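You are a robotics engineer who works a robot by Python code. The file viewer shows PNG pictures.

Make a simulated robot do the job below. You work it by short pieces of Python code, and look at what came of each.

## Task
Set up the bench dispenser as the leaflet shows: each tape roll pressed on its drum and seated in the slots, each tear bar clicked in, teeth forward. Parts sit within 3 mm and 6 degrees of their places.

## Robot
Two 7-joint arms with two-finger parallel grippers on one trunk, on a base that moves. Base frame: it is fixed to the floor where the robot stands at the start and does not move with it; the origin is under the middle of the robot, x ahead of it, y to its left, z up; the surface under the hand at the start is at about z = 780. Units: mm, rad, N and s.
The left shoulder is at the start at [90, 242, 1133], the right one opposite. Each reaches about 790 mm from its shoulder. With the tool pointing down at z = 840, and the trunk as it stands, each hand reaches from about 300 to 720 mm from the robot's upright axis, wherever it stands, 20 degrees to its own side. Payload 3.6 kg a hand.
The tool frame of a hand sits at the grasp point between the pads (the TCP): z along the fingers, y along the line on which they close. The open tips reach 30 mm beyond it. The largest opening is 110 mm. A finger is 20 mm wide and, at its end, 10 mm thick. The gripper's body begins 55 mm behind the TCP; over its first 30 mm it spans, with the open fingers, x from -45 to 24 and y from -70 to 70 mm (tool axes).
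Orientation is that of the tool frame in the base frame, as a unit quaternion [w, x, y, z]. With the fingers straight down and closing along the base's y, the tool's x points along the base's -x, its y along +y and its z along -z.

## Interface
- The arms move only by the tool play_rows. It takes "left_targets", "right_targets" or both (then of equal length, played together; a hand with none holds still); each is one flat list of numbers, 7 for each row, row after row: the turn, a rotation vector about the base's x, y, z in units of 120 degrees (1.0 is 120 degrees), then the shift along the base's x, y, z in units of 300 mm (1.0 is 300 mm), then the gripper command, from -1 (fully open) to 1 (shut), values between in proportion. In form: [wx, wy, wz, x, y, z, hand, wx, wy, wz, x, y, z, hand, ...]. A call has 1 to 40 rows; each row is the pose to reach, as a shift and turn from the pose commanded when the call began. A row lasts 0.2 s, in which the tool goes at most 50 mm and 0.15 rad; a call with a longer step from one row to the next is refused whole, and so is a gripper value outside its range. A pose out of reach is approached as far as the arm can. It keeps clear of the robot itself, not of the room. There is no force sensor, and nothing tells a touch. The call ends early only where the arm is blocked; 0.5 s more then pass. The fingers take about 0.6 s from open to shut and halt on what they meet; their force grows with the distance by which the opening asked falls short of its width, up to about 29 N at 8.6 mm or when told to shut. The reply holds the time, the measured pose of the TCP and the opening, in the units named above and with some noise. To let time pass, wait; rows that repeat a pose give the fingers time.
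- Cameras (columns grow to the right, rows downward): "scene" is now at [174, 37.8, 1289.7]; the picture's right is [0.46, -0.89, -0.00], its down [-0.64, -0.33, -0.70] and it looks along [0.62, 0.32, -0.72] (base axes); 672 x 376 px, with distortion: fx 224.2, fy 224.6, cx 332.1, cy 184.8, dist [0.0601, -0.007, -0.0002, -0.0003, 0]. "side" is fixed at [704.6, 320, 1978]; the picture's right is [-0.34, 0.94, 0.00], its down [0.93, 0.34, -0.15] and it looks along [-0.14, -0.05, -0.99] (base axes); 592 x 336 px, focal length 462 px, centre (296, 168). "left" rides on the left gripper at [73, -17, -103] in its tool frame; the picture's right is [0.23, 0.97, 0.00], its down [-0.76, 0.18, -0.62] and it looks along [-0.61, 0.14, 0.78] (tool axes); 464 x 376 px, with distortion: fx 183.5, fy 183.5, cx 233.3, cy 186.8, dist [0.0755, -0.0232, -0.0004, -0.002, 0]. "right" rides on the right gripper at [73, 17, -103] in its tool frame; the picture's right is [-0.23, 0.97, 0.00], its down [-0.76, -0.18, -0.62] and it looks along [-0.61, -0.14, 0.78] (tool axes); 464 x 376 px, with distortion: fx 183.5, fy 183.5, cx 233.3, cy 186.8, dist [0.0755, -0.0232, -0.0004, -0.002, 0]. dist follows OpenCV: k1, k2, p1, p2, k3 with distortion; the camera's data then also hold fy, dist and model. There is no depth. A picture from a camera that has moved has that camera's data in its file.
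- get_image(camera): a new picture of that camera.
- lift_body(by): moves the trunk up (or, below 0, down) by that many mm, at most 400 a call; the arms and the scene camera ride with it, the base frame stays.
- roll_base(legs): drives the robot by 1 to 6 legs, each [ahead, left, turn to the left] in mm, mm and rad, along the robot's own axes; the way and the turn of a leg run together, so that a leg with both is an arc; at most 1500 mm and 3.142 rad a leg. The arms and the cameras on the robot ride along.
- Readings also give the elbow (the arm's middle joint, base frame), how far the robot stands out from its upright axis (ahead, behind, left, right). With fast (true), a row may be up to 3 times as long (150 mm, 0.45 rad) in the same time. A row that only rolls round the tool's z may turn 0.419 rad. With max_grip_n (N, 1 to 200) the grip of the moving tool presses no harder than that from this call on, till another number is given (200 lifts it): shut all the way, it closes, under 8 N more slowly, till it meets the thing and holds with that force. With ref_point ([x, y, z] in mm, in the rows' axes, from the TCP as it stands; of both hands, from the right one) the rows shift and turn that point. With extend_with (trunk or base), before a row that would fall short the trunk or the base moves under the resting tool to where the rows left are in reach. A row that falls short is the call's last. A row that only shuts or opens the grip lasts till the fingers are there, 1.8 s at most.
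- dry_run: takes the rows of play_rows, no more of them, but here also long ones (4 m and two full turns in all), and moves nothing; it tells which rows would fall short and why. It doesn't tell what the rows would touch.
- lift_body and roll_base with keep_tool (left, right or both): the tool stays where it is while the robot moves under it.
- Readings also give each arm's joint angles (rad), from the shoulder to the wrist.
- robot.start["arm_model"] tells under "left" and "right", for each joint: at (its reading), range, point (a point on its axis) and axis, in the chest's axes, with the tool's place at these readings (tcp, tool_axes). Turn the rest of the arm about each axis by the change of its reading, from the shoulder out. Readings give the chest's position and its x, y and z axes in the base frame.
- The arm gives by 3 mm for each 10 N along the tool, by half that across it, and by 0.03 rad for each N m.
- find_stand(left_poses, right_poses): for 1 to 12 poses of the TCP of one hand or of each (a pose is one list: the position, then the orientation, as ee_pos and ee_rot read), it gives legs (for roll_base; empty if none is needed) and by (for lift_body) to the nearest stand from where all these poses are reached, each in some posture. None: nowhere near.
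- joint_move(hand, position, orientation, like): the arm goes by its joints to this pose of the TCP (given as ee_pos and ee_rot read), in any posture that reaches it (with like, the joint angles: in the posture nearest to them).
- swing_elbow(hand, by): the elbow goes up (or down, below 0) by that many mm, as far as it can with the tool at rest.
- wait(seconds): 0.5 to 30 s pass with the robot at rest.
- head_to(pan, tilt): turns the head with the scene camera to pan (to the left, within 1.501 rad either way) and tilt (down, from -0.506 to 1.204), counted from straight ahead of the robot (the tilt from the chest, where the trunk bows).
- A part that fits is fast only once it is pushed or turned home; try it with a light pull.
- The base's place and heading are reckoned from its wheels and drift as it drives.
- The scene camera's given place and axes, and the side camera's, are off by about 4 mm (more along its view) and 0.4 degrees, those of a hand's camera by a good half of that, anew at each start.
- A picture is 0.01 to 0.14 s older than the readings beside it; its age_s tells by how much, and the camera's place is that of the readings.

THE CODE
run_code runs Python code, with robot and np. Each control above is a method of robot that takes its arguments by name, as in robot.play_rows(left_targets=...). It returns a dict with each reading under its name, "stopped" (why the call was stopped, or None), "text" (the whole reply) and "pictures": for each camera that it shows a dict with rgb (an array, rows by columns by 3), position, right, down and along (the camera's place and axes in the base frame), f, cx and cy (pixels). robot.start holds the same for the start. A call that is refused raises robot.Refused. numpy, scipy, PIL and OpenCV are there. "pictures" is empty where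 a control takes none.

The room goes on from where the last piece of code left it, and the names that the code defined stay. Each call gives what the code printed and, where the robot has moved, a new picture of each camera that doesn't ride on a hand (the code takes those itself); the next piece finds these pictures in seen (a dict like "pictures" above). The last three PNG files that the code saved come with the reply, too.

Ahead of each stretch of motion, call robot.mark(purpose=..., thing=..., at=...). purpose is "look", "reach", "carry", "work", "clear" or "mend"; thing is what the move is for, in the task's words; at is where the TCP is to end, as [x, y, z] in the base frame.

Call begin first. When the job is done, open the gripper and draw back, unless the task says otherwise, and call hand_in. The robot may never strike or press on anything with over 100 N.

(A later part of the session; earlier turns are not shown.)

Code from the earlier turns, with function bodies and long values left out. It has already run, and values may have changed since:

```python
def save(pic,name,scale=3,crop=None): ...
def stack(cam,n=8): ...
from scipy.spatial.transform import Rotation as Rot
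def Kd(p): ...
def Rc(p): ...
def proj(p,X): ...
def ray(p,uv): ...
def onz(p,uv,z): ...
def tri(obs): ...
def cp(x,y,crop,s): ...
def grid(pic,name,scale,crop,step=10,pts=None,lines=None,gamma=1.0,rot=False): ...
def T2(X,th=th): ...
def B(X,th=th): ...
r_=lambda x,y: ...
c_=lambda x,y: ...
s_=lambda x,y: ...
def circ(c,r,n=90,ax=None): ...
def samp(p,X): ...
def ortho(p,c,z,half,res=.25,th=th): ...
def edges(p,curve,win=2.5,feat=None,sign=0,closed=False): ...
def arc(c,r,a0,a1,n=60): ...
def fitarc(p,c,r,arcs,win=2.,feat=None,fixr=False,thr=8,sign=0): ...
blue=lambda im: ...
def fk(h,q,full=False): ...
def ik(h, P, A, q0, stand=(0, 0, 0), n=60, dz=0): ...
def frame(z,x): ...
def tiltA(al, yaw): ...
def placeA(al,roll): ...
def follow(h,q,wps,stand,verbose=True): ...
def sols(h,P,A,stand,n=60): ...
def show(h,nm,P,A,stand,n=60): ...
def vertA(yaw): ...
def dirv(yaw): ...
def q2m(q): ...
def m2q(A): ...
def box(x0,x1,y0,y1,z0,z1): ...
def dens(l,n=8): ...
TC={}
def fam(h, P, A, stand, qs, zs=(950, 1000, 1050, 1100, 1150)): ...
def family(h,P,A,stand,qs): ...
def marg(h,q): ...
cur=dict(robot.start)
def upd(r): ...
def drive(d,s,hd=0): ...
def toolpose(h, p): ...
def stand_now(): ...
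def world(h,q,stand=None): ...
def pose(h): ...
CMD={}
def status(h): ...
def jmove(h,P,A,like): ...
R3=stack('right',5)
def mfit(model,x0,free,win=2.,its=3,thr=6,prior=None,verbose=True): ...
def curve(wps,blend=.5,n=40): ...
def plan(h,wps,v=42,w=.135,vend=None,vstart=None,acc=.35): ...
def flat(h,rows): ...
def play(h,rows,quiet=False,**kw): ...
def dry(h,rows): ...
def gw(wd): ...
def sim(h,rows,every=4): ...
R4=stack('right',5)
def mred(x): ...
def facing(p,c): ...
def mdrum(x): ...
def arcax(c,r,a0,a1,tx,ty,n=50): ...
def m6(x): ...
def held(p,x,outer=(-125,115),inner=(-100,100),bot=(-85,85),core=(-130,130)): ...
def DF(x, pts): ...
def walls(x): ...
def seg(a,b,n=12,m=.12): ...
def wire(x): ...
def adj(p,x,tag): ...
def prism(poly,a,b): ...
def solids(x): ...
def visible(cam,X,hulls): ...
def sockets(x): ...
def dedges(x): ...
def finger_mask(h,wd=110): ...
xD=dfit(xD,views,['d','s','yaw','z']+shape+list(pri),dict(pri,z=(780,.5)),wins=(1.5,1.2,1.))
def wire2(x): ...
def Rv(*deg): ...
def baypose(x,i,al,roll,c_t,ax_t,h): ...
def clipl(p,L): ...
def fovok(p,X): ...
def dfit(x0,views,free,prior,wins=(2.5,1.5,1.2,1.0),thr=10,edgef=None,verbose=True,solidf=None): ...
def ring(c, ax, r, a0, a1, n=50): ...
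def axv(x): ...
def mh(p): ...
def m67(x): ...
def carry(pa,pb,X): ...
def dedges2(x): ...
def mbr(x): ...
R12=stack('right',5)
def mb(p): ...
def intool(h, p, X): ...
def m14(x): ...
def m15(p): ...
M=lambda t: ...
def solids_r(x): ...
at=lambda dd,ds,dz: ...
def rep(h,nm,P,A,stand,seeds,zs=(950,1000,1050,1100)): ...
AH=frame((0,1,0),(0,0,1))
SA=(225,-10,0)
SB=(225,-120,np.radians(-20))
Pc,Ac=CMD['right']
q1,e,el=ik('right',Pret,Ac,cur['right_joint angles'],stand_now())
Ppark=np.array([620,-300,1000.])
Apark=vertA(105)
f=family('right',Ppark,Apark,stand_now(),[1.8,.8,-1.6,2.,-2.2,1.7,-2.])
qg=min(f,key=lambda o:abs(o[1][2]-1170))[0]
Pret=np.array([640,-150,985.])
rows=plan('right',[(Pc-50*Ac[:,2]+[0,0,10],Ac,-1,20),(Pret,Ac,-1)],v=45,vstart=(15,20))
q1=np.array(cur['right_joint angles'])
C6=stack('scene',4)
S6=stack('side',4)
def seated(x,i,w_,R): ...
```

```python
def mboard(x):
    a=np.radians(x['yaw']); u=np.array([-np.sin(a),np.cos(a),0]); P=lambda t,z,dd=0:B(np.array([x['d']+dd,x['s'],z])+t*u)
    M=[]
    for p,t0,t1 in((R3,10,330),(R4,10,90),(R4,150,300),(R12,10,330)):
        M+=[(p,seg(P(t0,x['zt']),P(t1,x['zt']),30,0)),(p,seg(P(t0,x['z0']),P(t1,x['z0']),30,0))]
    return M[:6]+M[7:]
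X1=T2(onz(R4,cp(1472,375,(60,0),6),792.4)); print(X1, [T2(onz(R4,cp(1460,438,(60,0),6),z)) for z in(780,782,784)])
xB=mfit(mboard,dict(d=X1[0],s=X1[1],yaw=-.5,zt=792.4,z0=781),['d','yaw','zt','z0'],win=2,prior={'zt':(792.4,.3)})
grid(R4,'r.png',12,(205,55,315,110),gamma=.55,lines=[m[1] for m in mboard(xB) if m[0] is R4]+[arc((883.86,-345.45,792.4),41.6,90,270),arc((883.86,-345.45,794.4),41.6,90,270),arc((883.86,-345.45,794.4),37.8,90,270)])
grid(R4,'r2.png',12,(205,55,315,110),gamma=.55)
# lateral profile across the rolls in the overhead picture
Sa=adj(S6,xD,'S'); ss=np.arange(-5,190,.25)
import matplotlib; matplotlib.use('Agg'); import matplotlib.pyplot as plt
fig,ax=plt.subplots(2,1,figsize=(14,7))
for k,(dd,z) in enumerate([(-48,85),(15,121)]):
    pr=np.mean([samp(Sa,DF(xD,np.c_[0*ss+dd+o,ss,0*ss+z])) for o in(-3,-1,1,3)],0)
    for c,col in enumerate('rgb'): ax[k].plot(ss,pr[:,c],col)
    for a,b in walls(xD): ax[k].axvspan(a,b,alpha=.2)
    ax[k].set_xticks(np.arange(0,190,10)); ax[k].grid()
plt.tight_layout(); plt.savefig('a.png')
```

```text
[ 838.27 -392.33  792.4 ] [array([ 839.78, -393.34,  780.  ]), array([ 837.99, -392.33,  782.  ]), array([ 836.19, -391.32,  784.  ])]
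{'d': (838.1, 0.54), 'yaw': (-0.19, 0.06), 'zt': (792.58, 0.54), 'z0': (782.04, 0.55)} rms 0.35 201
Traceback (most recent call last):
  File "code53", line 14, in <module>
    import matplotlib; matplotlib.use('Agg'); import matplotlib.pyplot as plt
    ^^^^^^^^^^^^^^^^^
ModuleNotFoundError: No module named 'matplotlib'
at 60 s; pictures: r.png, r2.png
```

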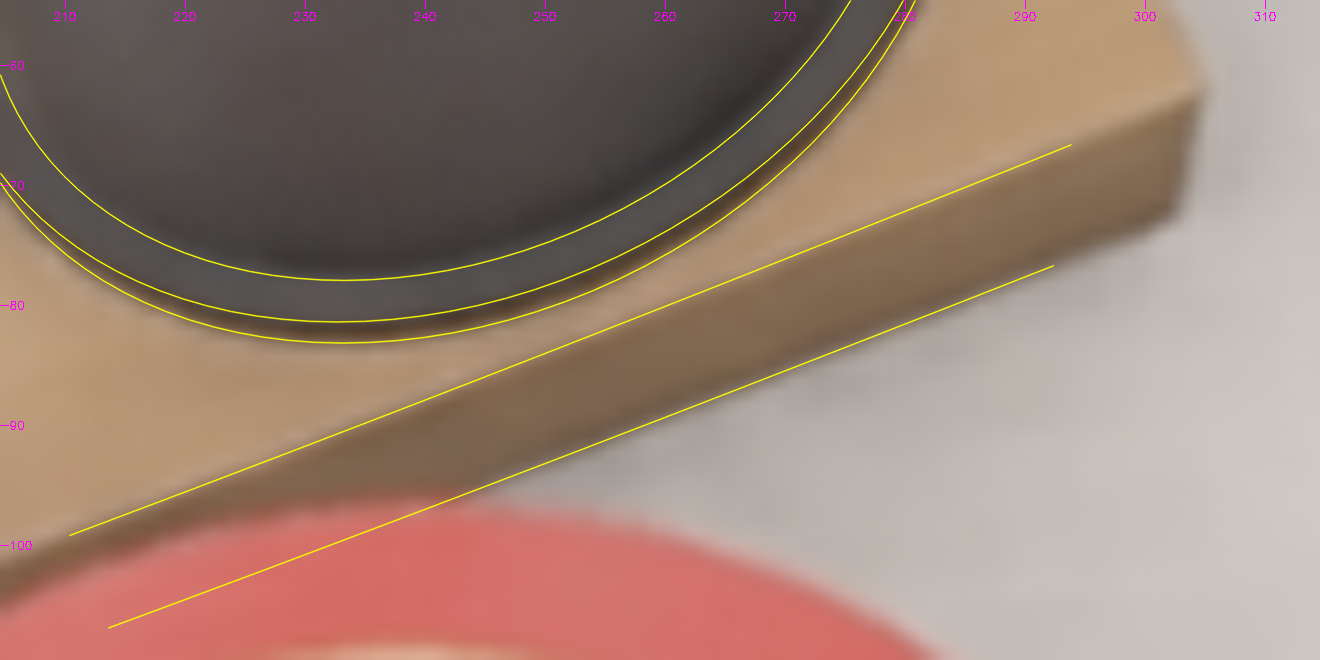

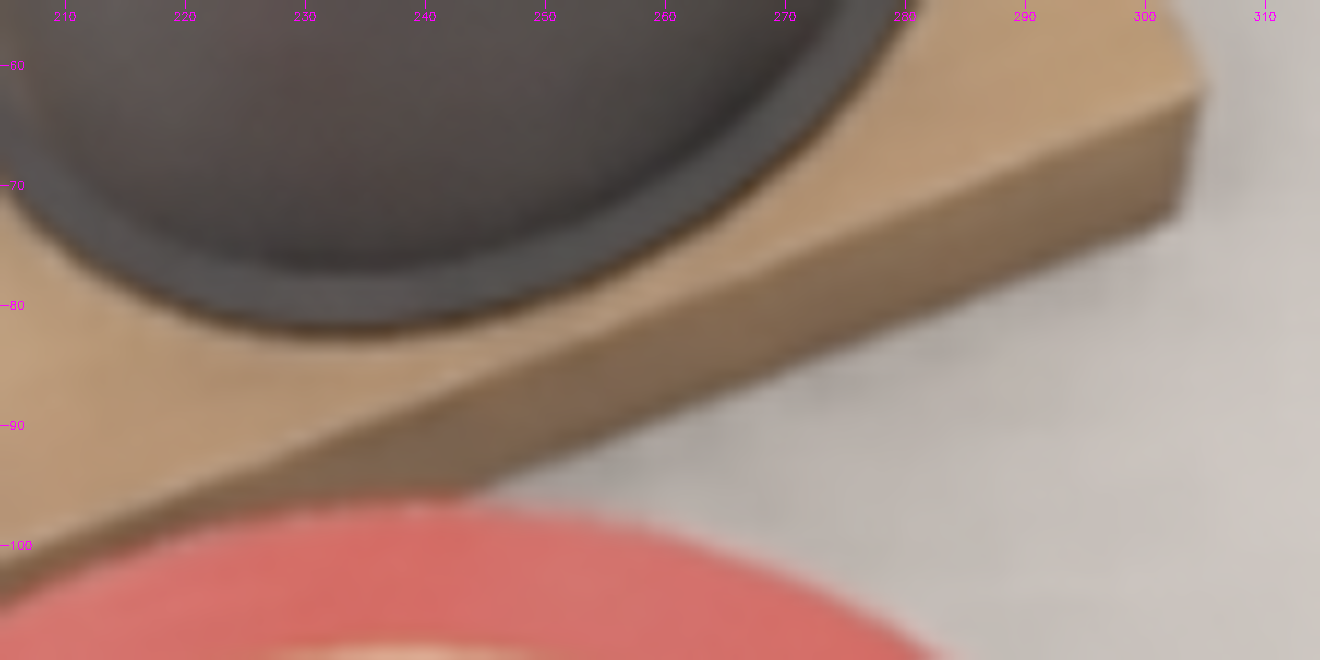

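```python
cy=np.array([857.5,451,804.]); Ay=vertA(135)
robot.mark(purpose='reach',thing='yellow tape roll',at=B(cy+25*dirv(135)+[0,0,10]).tolist())
r=drive(225,-10,np.radians(-.7))
def sync(h):
    P,A=pose(h); CMD[h]=(P,A)
sync('left'); sync('right'); status('left')
Ppy=cy+38*dirv(135); Ppy[2]=862
rows=plan('left',[(Ppy+[-60,10,60],vertA(142),-1),(Ppy,Ay,-1)],v=45)
dry('left',rows); sim('left',rows,2)
```

```text
time: 62.0
left_ee_pos: [431.7, 455.9, 1046.2]
left_ee_rot: [0.0, -0.149, 0.989, 0.0]
left_gripper_width: 110.0
left_joint angles: [1.593, 1.396, -0.93, 2.435, 2.847, -2.426, 2.014]
left_elbow: [224.7, 628.8, 1132.2]
right_ee_pos: [765.1, -71.3, 999.3]
right_ee_rot: [0.0, 0.481, 0.877, 0.0]
right_gripper_width: 109.6
right_joint angles: [2.053, 0.997, -1.742, 1.894, -2.03, 1.93, -1.581]
right_elbow: [628.5, -326.4, 1182.7]
trunk travel left (down, up): [-249.0, 515.0]
robot x, y, heading: [218.8, 56.4, 0.299]
stands out: [553.0, 303.0, 613.0, 558.0]
chest position: [289.3, 79.0, 1134.8]
chest axes: [[0.9372, 0.2876, -0.1975], [-0.2934, 0.956, 0.0], [0.1888, 0.0579, 0.9803]]
head pan, tilt: [-0.148, 0.78]
stand [225.61 -12.4    0.  ] -0.4685619255883887
t=62.0 left P=[ 549.34  304.03 1046.2 ] w=110.0 q=[ 1.59  1.4  -0.93  2.44  2.85 -2.43  2.01] elbow=[ 404.  531. 1132.] chest z 1134.8
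   err pos [0. 0. 0.] rot(deg) [0. 0. 0.]
11 rows: every row is in reach
1 [ 583.  332. 1028.] 0.0 [ 1.45  1.42 -0.9   2.31  2.67 -2.37  1.7 ] [ 393.  532. 1129.]
3 [644. 382. 993.] 0.0 [ 1.28  1.37 -0.85  2.04  2.43 -2.3   1.2 ] [ 404.  528. 1111.]
5 [706. 432. 958.] 0.0 [ 1.19  1.23 -0.79  1.71  2.25 -2.29  0.76] [ 436.  514. 1082.]
7 [770. 475. 917.] 0.0 [ 1.17  1.   -0.69  1.29  1.99 -2.29  0.29] [ 486.  478. 1049.]
9 [821. 479. 872.] 0.0 [ 1.24  0.76 -0.64  0.89  1.67 -2.14 -0.12] [ 537.  429. 1035.]
10 [831. 478. 862.] 0.0 [ 1.27  0.72 -0.64  0.8   1.61 -2.08 -0.21] [ 548.  418. 1036.]
at 62 s; pictures: scene, side
```

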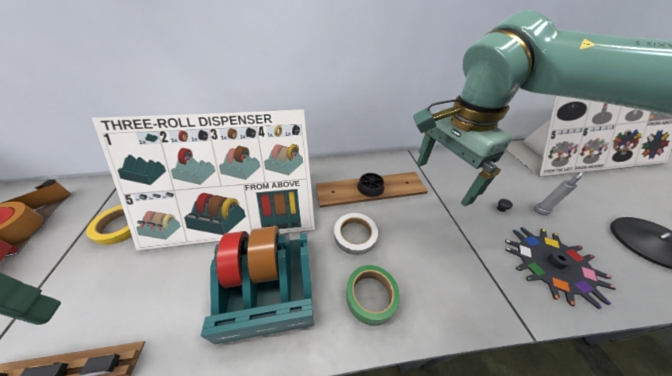

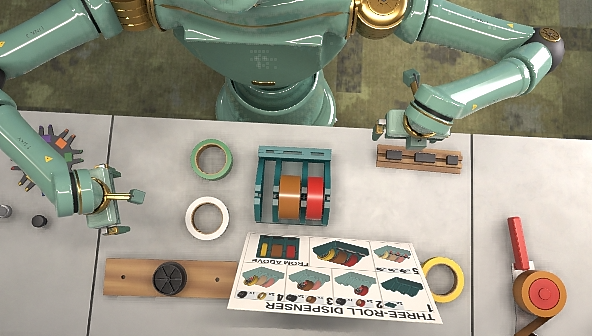

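```python
L3=stack('left',5); C7=stack('scene',4)
play('left',rows)
L4=stack('left',5); print(toolpose('left',L4))
def my(p,y=-45):
    def m(x):
        c=(x['d'],x['s'],x['z']); b=(x['d'],x['s'],x['zb'])
        return [(p,arc(c,x['R'],y+95,y+265)),(p,arc(c,41.98,y+80,y+280)),(p,arc(c,38.1,y+100,y+260)),(p,arc(b,x['R'],y+125,y+235))]
    return m
xy=dict(d=857.5,s=451,z=804,zb=782,R=56.5)
grid(L4,'l.png',4,(60,0,400,260),step=20,gamma=.8,lines=[m[1] for m in my(L4)(xy)])
grid(L3,'l2.png',8,(160,0,360,110),step=20,gamma=.8)
```

```text
t=64.8 left P=[832.93 478.02 859.4 ] w=110.0 q=[ 1.28  0.73 -0.68  0.81  1.64 -2.08 -0.19] elbow=[ 550.  421. 1036.] chest z 1134.8
   err pos [ 2.3   0.15 -2.6 ] rot(deg) [ 0.18  0.29 -0.01]
(array([  74.51,  -17.06, -102.54]), [[0.2281, 0.9736, -0.0005], [-0.7618, 0.1783, -0.6228], [-0.6063, 0.1424, 0.7825]])
at 65 s; pictures: scene, side, l.png, l2.png
```

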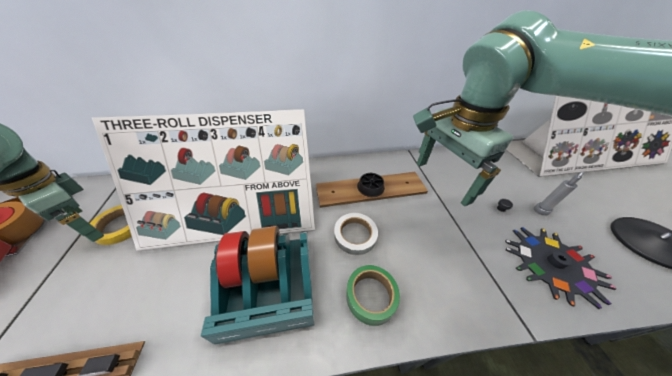

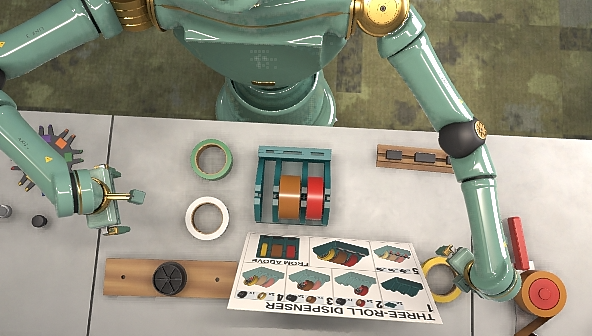

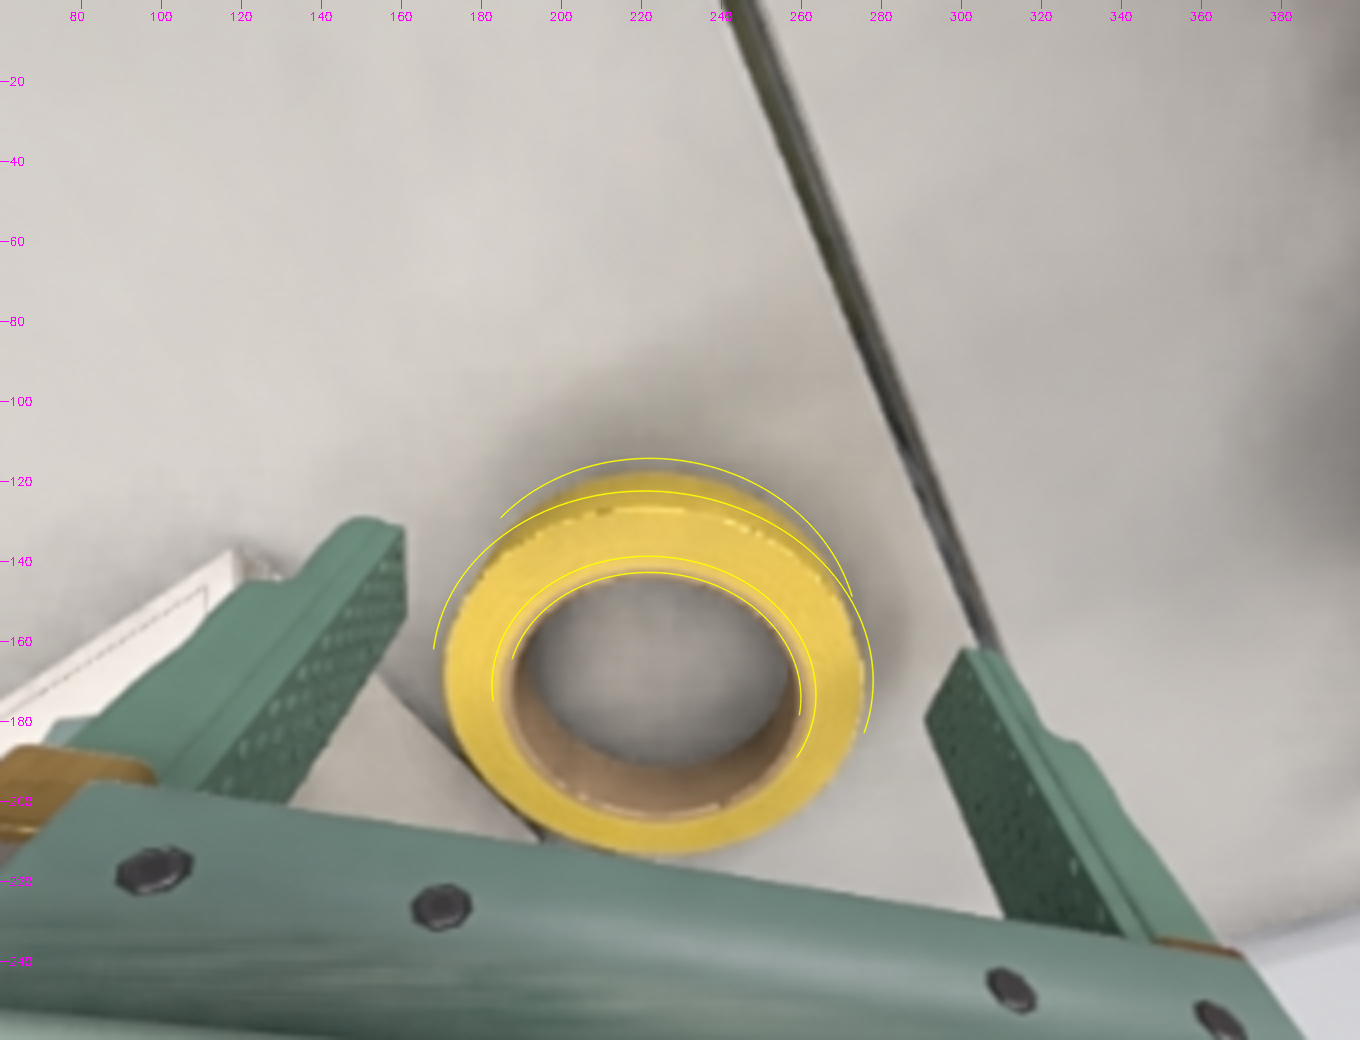

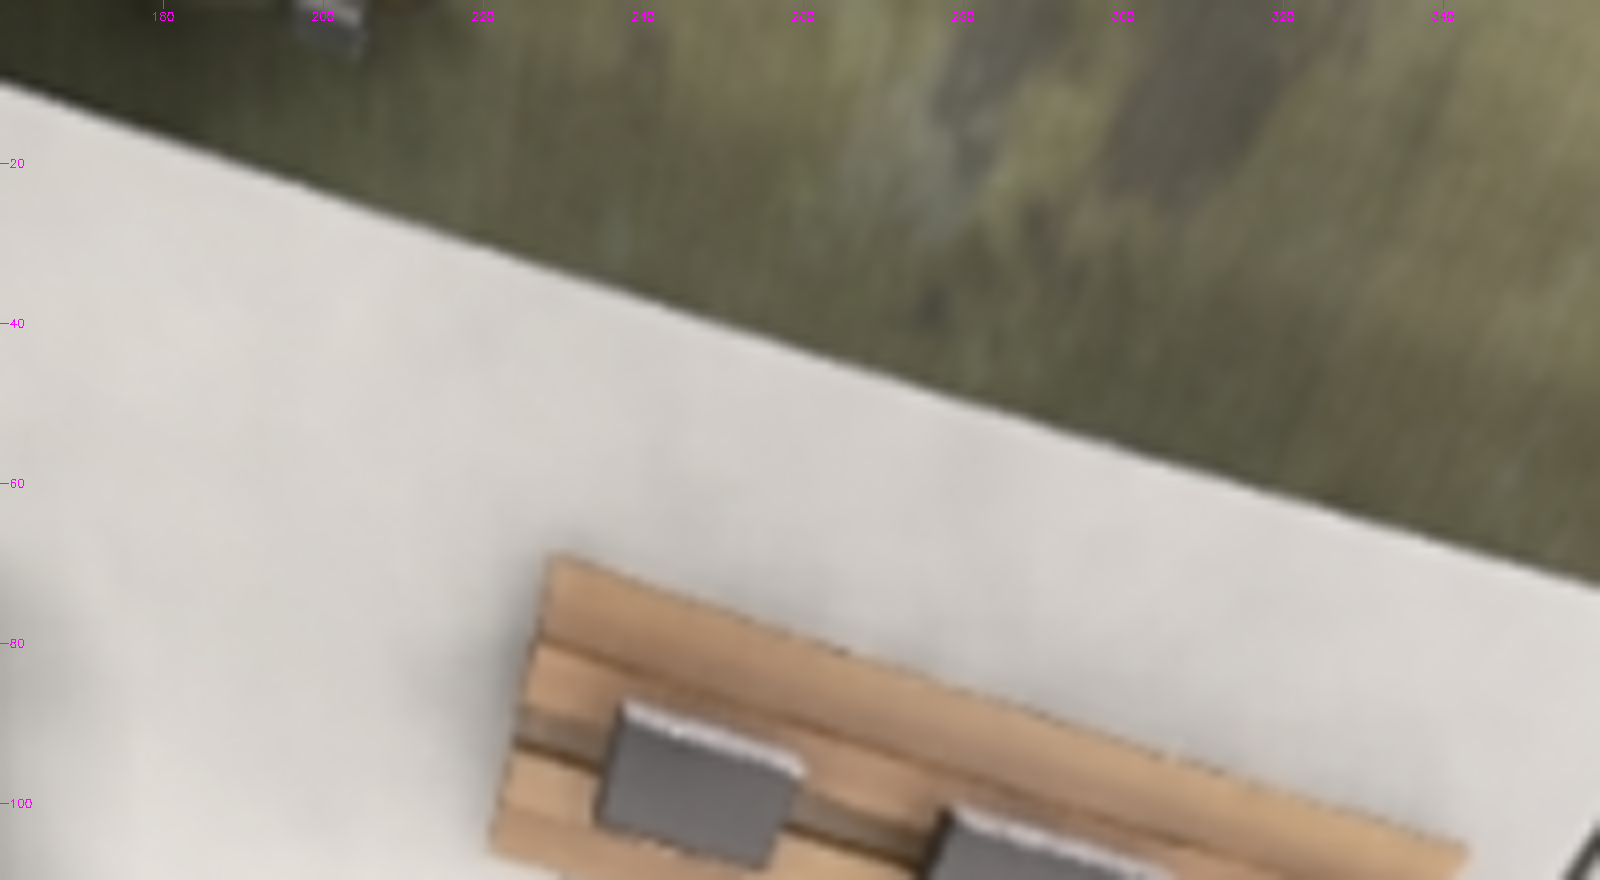

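```python
def my(p,y=-45):
    def m(x):
        c=(x['d'],x['s'],x['z']); b=(x['d'],x['s'],x['zb'])
        return [(p,arc(c,x['R'],y+30,y+110)),(p,arc(c,x['R'],y-110,y-30)),(p,arc(c,x['ri'],y+110,y+250)),(p,arc(b,x['R'],y+135,y+225)),(p,arc(b,x['ri'],y-70,y+70))]
    return m
xy=dict(d=858,s=451,z=803,zb=781,R=54.5,ri=38.1)
xy=mfit(my(L4),xy,['d','s','z','zb','R'],win=2.5,its=4)
xy2=mfit(my(L4),xy,['d','s','z','R','ri'],win=1.5,its=3)
grid(L4,'l.png',9,(160,105,290,225),step=20,gamma=.9,lines=[m[1] for m in my(L4)(xy)])
grid(L4,'l2.png',9,(160,105,290,225),step=20,gamma=1.2)
```

```text
{'d': (858.86, 0.21), 's': (450.25, 0.15), 'z': (802.77, 0.47), 'zb': (780.19, 0.31), 'R': (54.34, 0.17)} rms 0.21 296
{'d': (858.88, 0.1), 's': (450.24, 0.08), 'z': (802.74, 0.28), 'R': (54.35, 0.11), 'ri': (38.09, 0.07)} rms 0.21 297
at 65 s; pictures: l.png, l2.png
```

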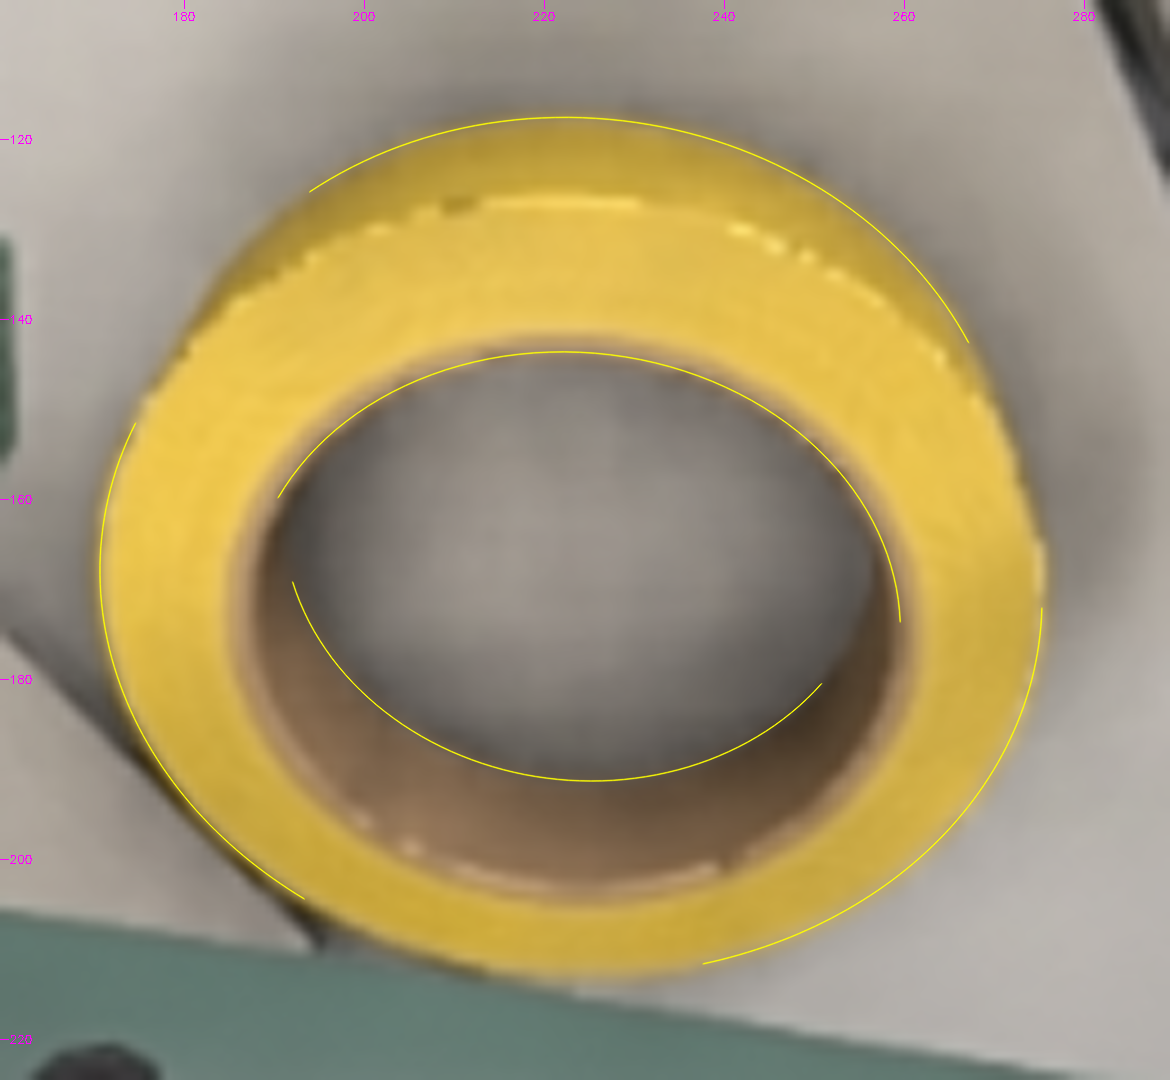

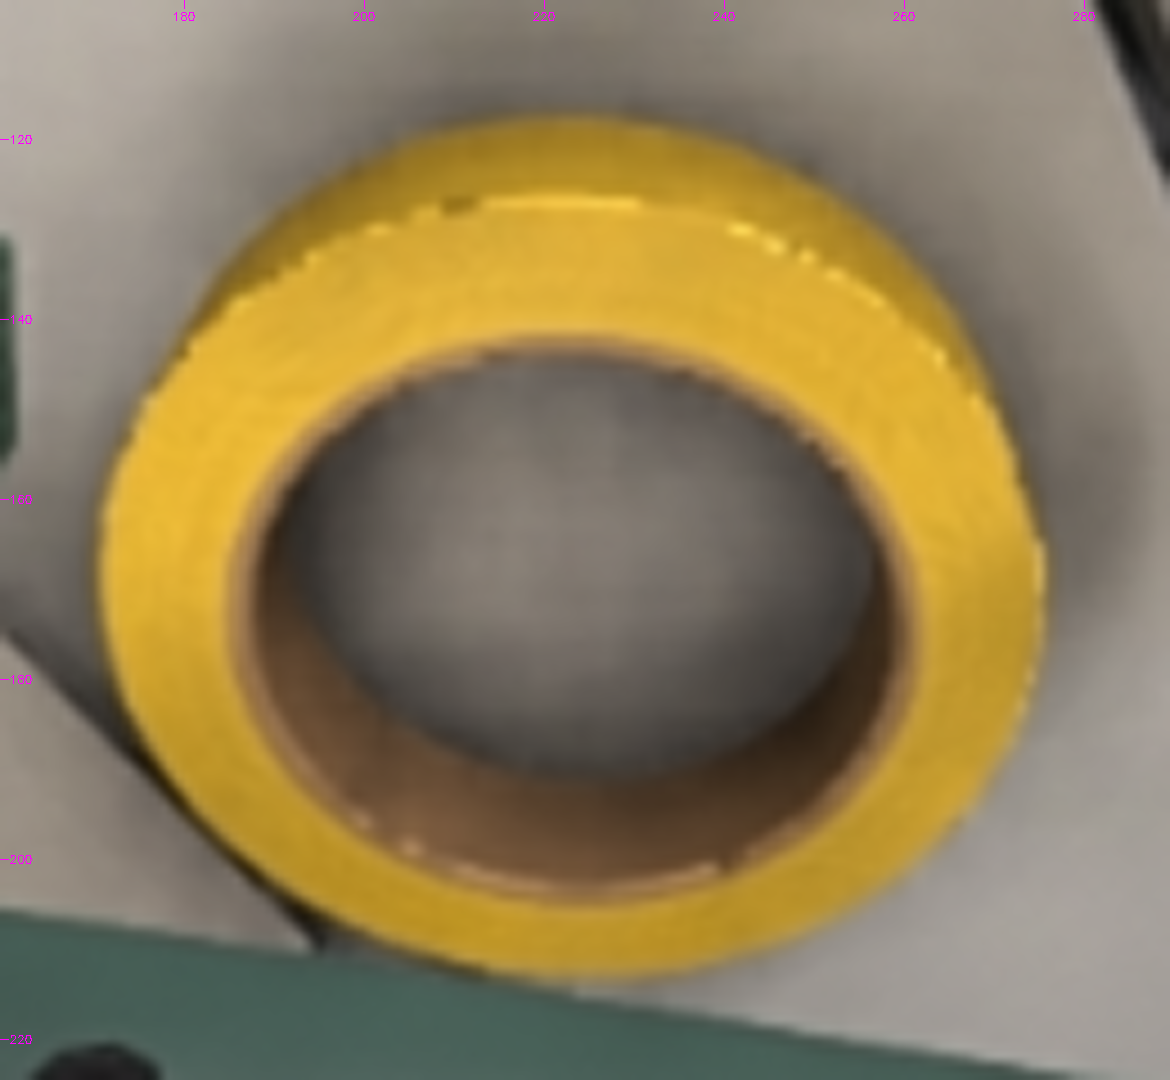

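```python
# lateral offset of the left camera from its fingers
def mfing(h,p):
    t=dict(TC[h]); t['rgb']=p['rgb']
    def m(x):
        M=[]
        for sg in(-1,1):
            y=x['y0']+sg*x['g']
            M+=[(t,seg((x['x0']-10,y,x['z0']-25),(x['x0']-10,y,x['z0']+28),20,0)),(t,seg((x['x0']-8,y,x['z0']+30),(x['x0']+8,y,x['z0']+30),10,0))]
        return M
    return m
print('left',end=' ');xf=mfit(mfing('left',L3),dict(y0=0,g=56.5,x0=0,z0=0),['y0','g','z0'],win=2.5)
print('right',end=' ');_=mfit(mfing('right',R3),dict(y0=0,g=56.5,x0=0,z0=0),['y0','g','z0'],win=2.5)
ct=intool('left',L4,(xy['d'],xy['s'],xy['z'])); print(ct)
Pc,Ac=CMD['left']; Aa=pose('left')[1]; top=Pc+Aa@(ct-[0,xf['y0'],0]); print(top)
```

```text
left {'y0': (-0.92, 0.05), 'g': (55.37, 0.07), 'z0': (-0.69, 0.26)} rms 0.22 59
right {'y0': (0.22, 0.04), 'g': (57.44, 0.05), 'z0': (1.46, 0.19)} rms 0.15 60
[-39.84  -1.15  55.95]
[858.35 449.71 805.81]
at 65 s; pictures: none, as the robot has not moved
```

```python
u=dirv(135); Pgy=np.array([top[0],top[1],817.])+4*u
rows=plan('left',[(Pgy+28*u,Ay,-1,10),(Pgy,Ay,-1)],v=18,vend=(6,20))
dry('left',rows)
robot.mark(purpose='reach',thing='yellow tape roll',at=B(Pgy).tolist())
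play('left',rows)
L5=stack('left',5)
def my2(p,y=-45):
    def m(x):
        c=(x['d'],x['s'],x['z']); b=(x['d'],x['s'],x['zb'])
        return [(p,arc(c,x['R'],y+50,y+100)),(p,arc(c,x['R'],y-100,y-50)),(p,arc(c,x['ri'],y+120,y+240)),(p,arc(b,x['R'],y+150,y+210)),(p,arc(b,x['ri'],y-70,y+70))]
    return m
xy3=mfit(my2(L5),xy,['d','s','z','zb'],win=3,its=4); print(intool('left',L5,(xy3['d'],xy3['s'],xy3['z'])))
grid(L5,'l.png',5,(110,50,350,240),step=20,gamma=.9,lines=[m[1] for m in my2(L5)(xy3)])
```

```text
8 rows: every row is in reach
t=66.8 left P=[858.62 451.52 814.9 ] w=110.0 q=[ 1.34  0.56 -0.72  0.52  1.46 -1.86 -0.38] elbow=[ 580.  380. 1037.] chest z 1136.1
   err pos [ 3.1  -1.03 -2.1 ] rot(deg) [ 0.18  0.29 -0.01]
{'d': (861.13, 0.06), 's': (447.44, 0.06), 'z': (802.64, 0.1), 'zb': (780.09, 0.18)} rms 0.29 298
[-6.22 -1.15 11.78]
at 67 s; pictures: scene, side, l.png
```

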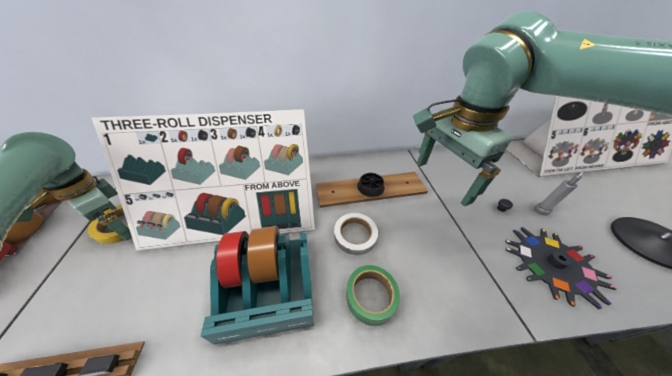

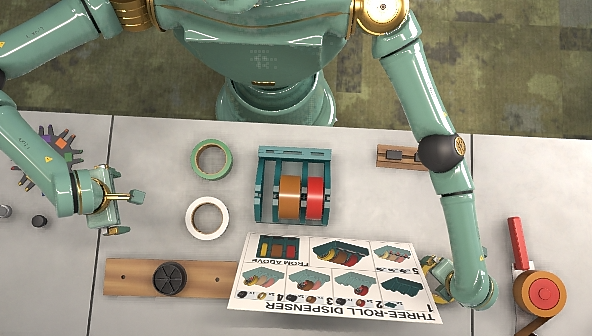

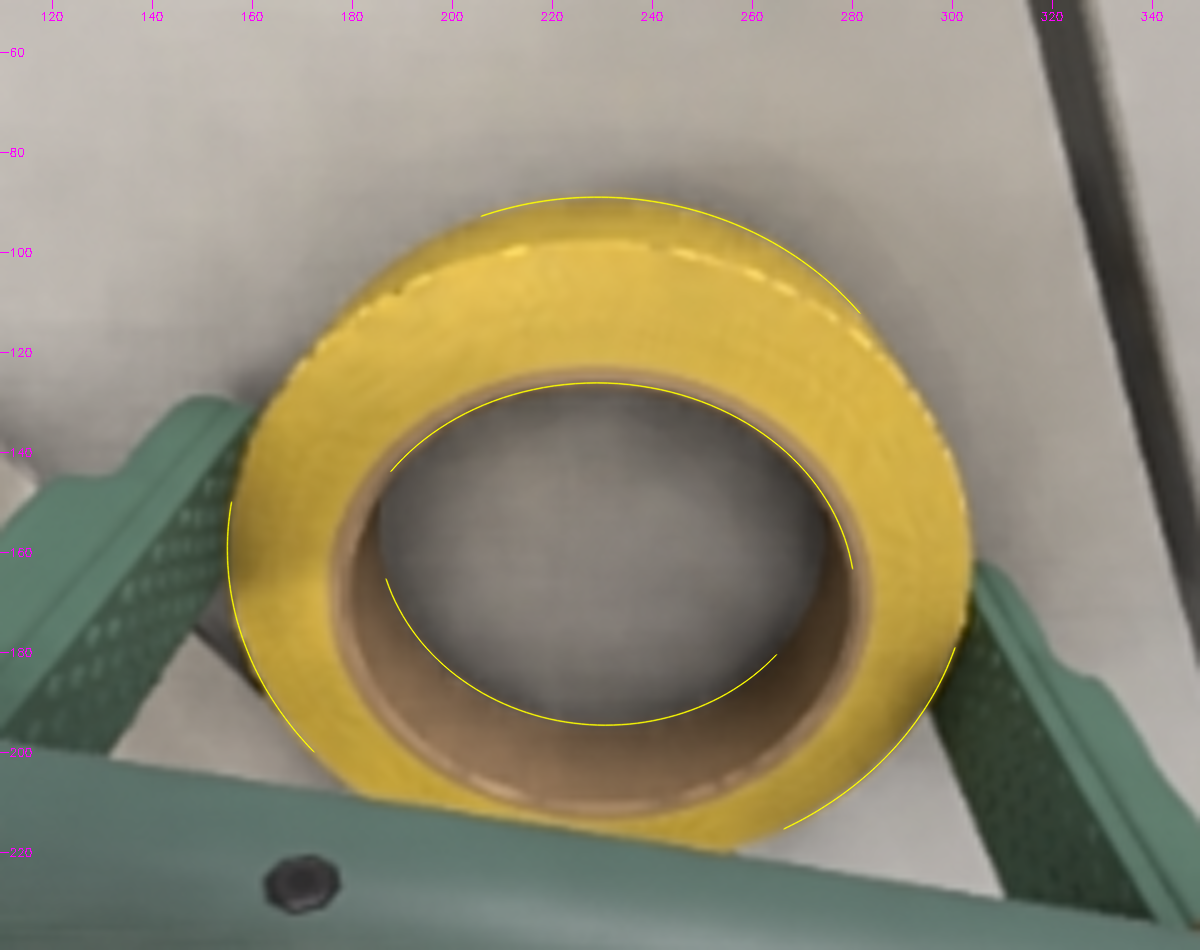

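```python
play('left',[(Pgy,Ay,1.0)])
assert cur['left_gripper_width']>100
Pcar=np.array([625,320,985.]); Acar=vertA(165)
rows=plan('left',[(Pgy+[-12,8,50],Ay,1,30),((720,430,950),vertA(145),1),(Pcar,Acar,1)],v=42)
dry('left',rows); sim('left',rows,3)
robot.mark(purpose='carry',thing='yellow tape roll onto its drum',at=B((880,-223,828)).tolist())
play('left',rows)
L6=stack('left',4)
grid(L6,'l.png',3,(0,0,464,260),step=20,gamma=.9)
```

```text
t=67.3 left P=[858.56 451.32 815.2 ] w=109.2 q=[ 1.33  0.57 -0.71  0.53  1.46 -1.86 -0.37] elbow=[ 577.  379. 1036.] chest z 1136.1
   err pos [ 3.04 -1.22 -1.8 ] rot(deg) [ 0.    0.   -0.01]
11 rows: every row is in reach
2 [820. 455. 883.] 0.0 [ 1.22  0.76 -0.62  1.01  1.73 -2.23  0.04] [ 535.  429. 1030.]
5 [726. 422. 943.] 0.0 [ 1.1   1.1  -0.66  1.64  2.2  -2.39  0.68] [ 458.  497. 1055.]
8 [648. 347. 977.] 0.0 [ 1.21  1.27 -0.81  2.09  2.4  -2.34  1.28] [ 428.  518. 1090.]
10 [625. 320. 985.] 0.0 [ 1.27  1.27 -0.86  2.21  2.46 -2.34  1.5 ] [ 429.  518. 1097.]
t=69.9 left P=[627.38 322.18 984.3 ] w=109.2 q=[ 1.33  1.29 -0.92  2.21  2.45 -2.29  1.47] elbow=[ 430.  523. 1101.] chest z 1136.1
   err pos [ 2.38  2.18 -0.7 ] rot(deg) [-0.25 -0.05  0.04]
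at 70 s; pictures: scene, side, l.png
```

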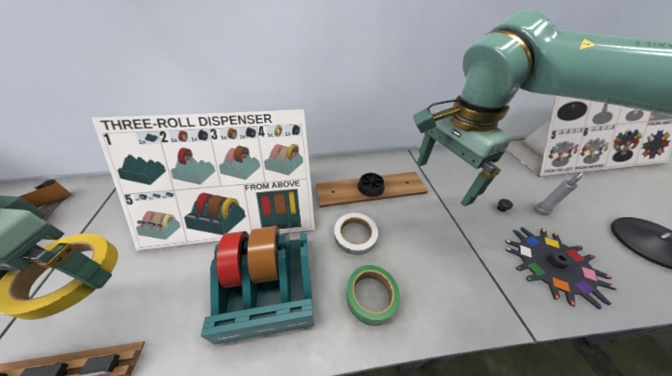

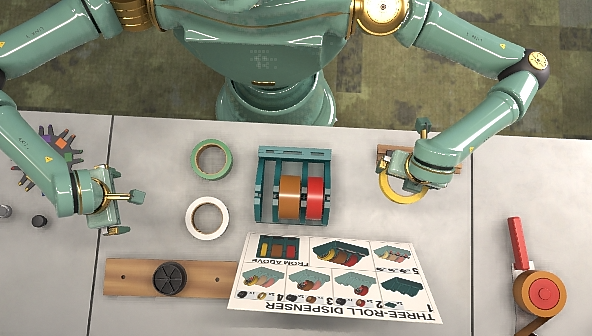

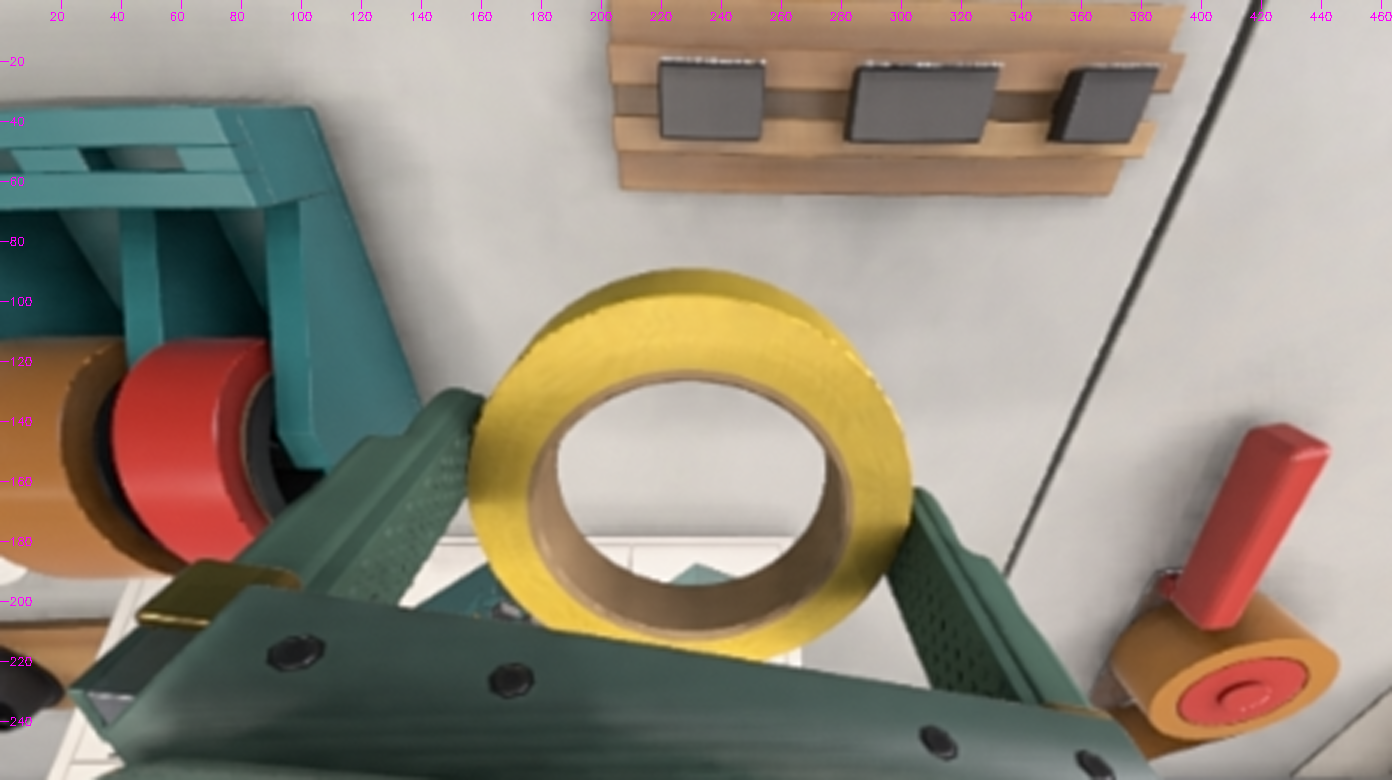

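```python
def drive2(d,s,hd):
    x0,y0,h0=cur['robot x, y, heading']; r=drive(d,s,hd); x1,y1,h1=cur['robot x, y, heading']
    Rm=Rot.from_euler('z',h1-h0).as_matrix()
    for h in('left','right'):
        P,A=CMD[h]; CMD[h]=(T2((x1,y1,0))+Rm@(P-T2((x0,y0,0))),Rm@A); status(h)
drive2(225,-120,np.radians(-20))
L7=stack('left',5); C8=stack('scene',4)
yt=np.array([-6.2,-.2,11.8])
Ad=vertA(150); Pdh=np.array([883.5,-226.4,0])-Ad@yt; Pdh[2]=817+53
rows=plan('left',[((755,-175,945),Ad,1),(Pdh+[-25,-3,14],Ad,1),(Pdh,Ad,1)],v=40)
dry('left',rows); sim('left',rows,2)
grid(L7,'l.png',3,(0,0,464,260),step=20,gamma=.9,lines=clipl(L7,wire2(xD)+[arc((884,-226.4,821),36,0,360)]))
```

```text
time: 71.9
left_ee_pos: [657.9, 281.4, 982.3]
left_ee_rot: [0.001, 0.139, 0.99, 0.001]
left_gripper_width: 109.2
left_joint angles: [1.333, 1.286, -0.923, 2.211, 2.449, -2.3, 1.48]
left_elbow: [466.5, 485.6, 1101.8]
right_ee_pos: [727.4, -341.5, 999.3]
right_ee_rot: [-0.001, 0.617, 0.787, 0.0]
right_gripper_width: 109.6
right_joint angles: [2.053, 0.997, -1.742, 1.894, -2.03, 1.93, -1.581]
right_elbow: [516.8, -540.0, 1180.2]
trunk travel left (down, up): [-248.0, 515.0]
robot x, y, heading: [256.0, -43.5, -0.028]
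stands out: [554.0, 274.0, 607.0, 557.0]
chest position: [324.6, -46.5, 1135.0]
chest axes: [[0.9798, -0.0274, -0.198], [0.0279, 0.9996, -0.0004], [0.198, -0.0051, 0.9802]]
head pan, tilt: [-0.148, 0.78]
stand [ 230.86 -118.87    0.  ] -19.20428182636631
t=71.9 left P=[712.19  69.3  982.3 ] w=109.2 q=[ 1.33  1.29 -0.92  2.21  2.45 -2.3   1.48] elbow=[ 591.  322. 1102.] chest z 1135.0
   err pos [-3.89  1.71 -2.7 ] rot(deg) [ 0.05 -0.15  0.15]
t=71.9 right P=[ 590.09 -545.46  999.3 ] w=109.6 q=[ 2.05  1.   -1.74  1.89 -2.03  1.93 -1.58] elbow=[ 329. -671. 1180.] chest z 1135.0
   err pos [-5.41  0.01 -0.  ] rot(deg) [0.09 0.06 0.03]
12 rows: every row is in reach
1 [723.  26. 978.] 0.0 [ 1.38  1.14 -0.99  2.17  2.43 -2.34  1.61] [ 625.  287. 1090.]
3 [735. -49. 966.] 0.0 [ 1.44  0.88 -1.09  2.05  2.37 -2.37  1.77] [ 669.  221. 1075.]
5 [ 752. -124.  950.] 0.0 [ 1.45  0.64 -1.14  1.84  2.28 -2.37  1.81] [ 693.  148. 1062.]
7 [ 787. -188.  925.] 0.0 [ 1.41  0.4  -1.1   1.53  2.1  -2.37  1.7 ] [ 696.   76. 1042.]
9 [ 846. -220.  889.] 0.0 [ 1.36  0.18 -0.96  1.09  1.79 -2.28  1.35] [ 683.   13. 1026.]
11 [ 878. -223.  870.] 0.0 [ 1.4   0.09 -0.92  0.82  1.61 -2.13  1.1 ] [ 679.  -15. 1036.]
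at 72 s; pictures: scene, side, l.png
```

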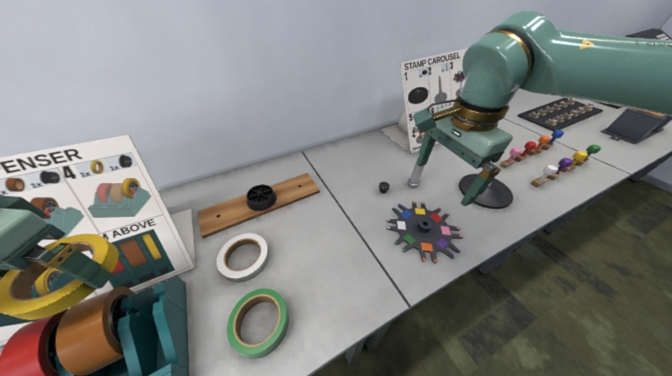

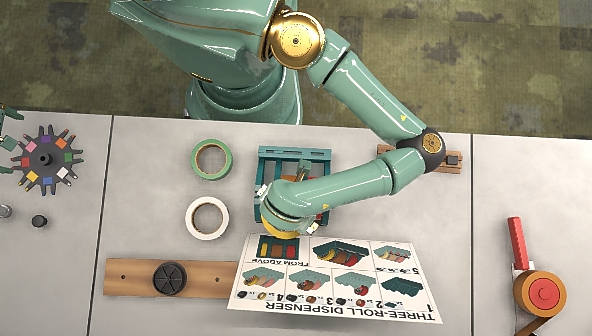

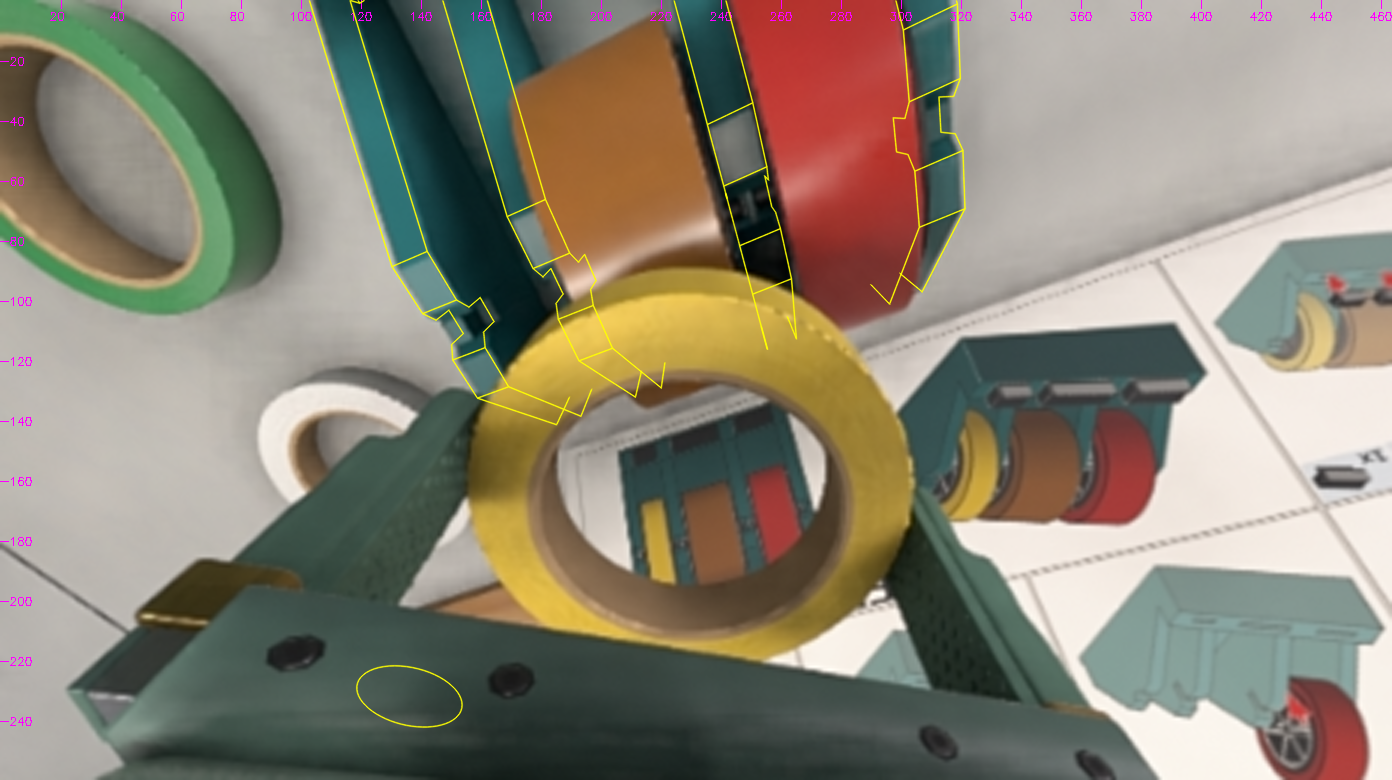

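```python
CMD['left']=(pose('left')[0]+[-.5,0,1.5],CMD['left'][1]); CMD['right']=(pose('right')[0],CMD['right'][1])
Pdh=np.array([882.5,-226.4,0])-Ad@yt; Pdh[2]=869
rows=plan('left',[((755,-175,945),Ad,1),(Pdh+[-25,-3,14],Ad,1),(Pdh,Ad,1)],v=40)
play('left',rows)
L8=stack('left',5)
c=carry(L5,L8,(xy3['d'],xy3['s'],xy3['z'])); print(c)
def m8(p):
    def m(x):
        return my2(p,-30)(x)[:4]+[(p,arc((x['dd'],x['ds'],x['dz']),34.1,-30-100,-30+100))]
    return m
x8=dict(d=c[0],s=c[1],z=c[2],zb=c[2]-22.5,R=54.35,ri=38.1,dd=883.5,ds=-226.4,dz=819)
grid(L8,'l.png',5,(110,50,350,240),step=20,gamma=.7,lines=[m[1] for m in m8(L8)(x8)])
```

```text
t=74.7 left P=[ 877.29 -222.17  869.3 ] w=109.2 q=[ 1.43  0.1  -0.99  0.8   1.65 -2.08  1.08] elbow=[ 677.  -12. 1041.] chest z 1134.9
   err pos [0.06 0.96 0.3 ] rot(deg) [ 0.1  -0.05  0.23]
[ 881.88 -227.05  855.79]
at 75 s; pictures: scene, side, l.png
```

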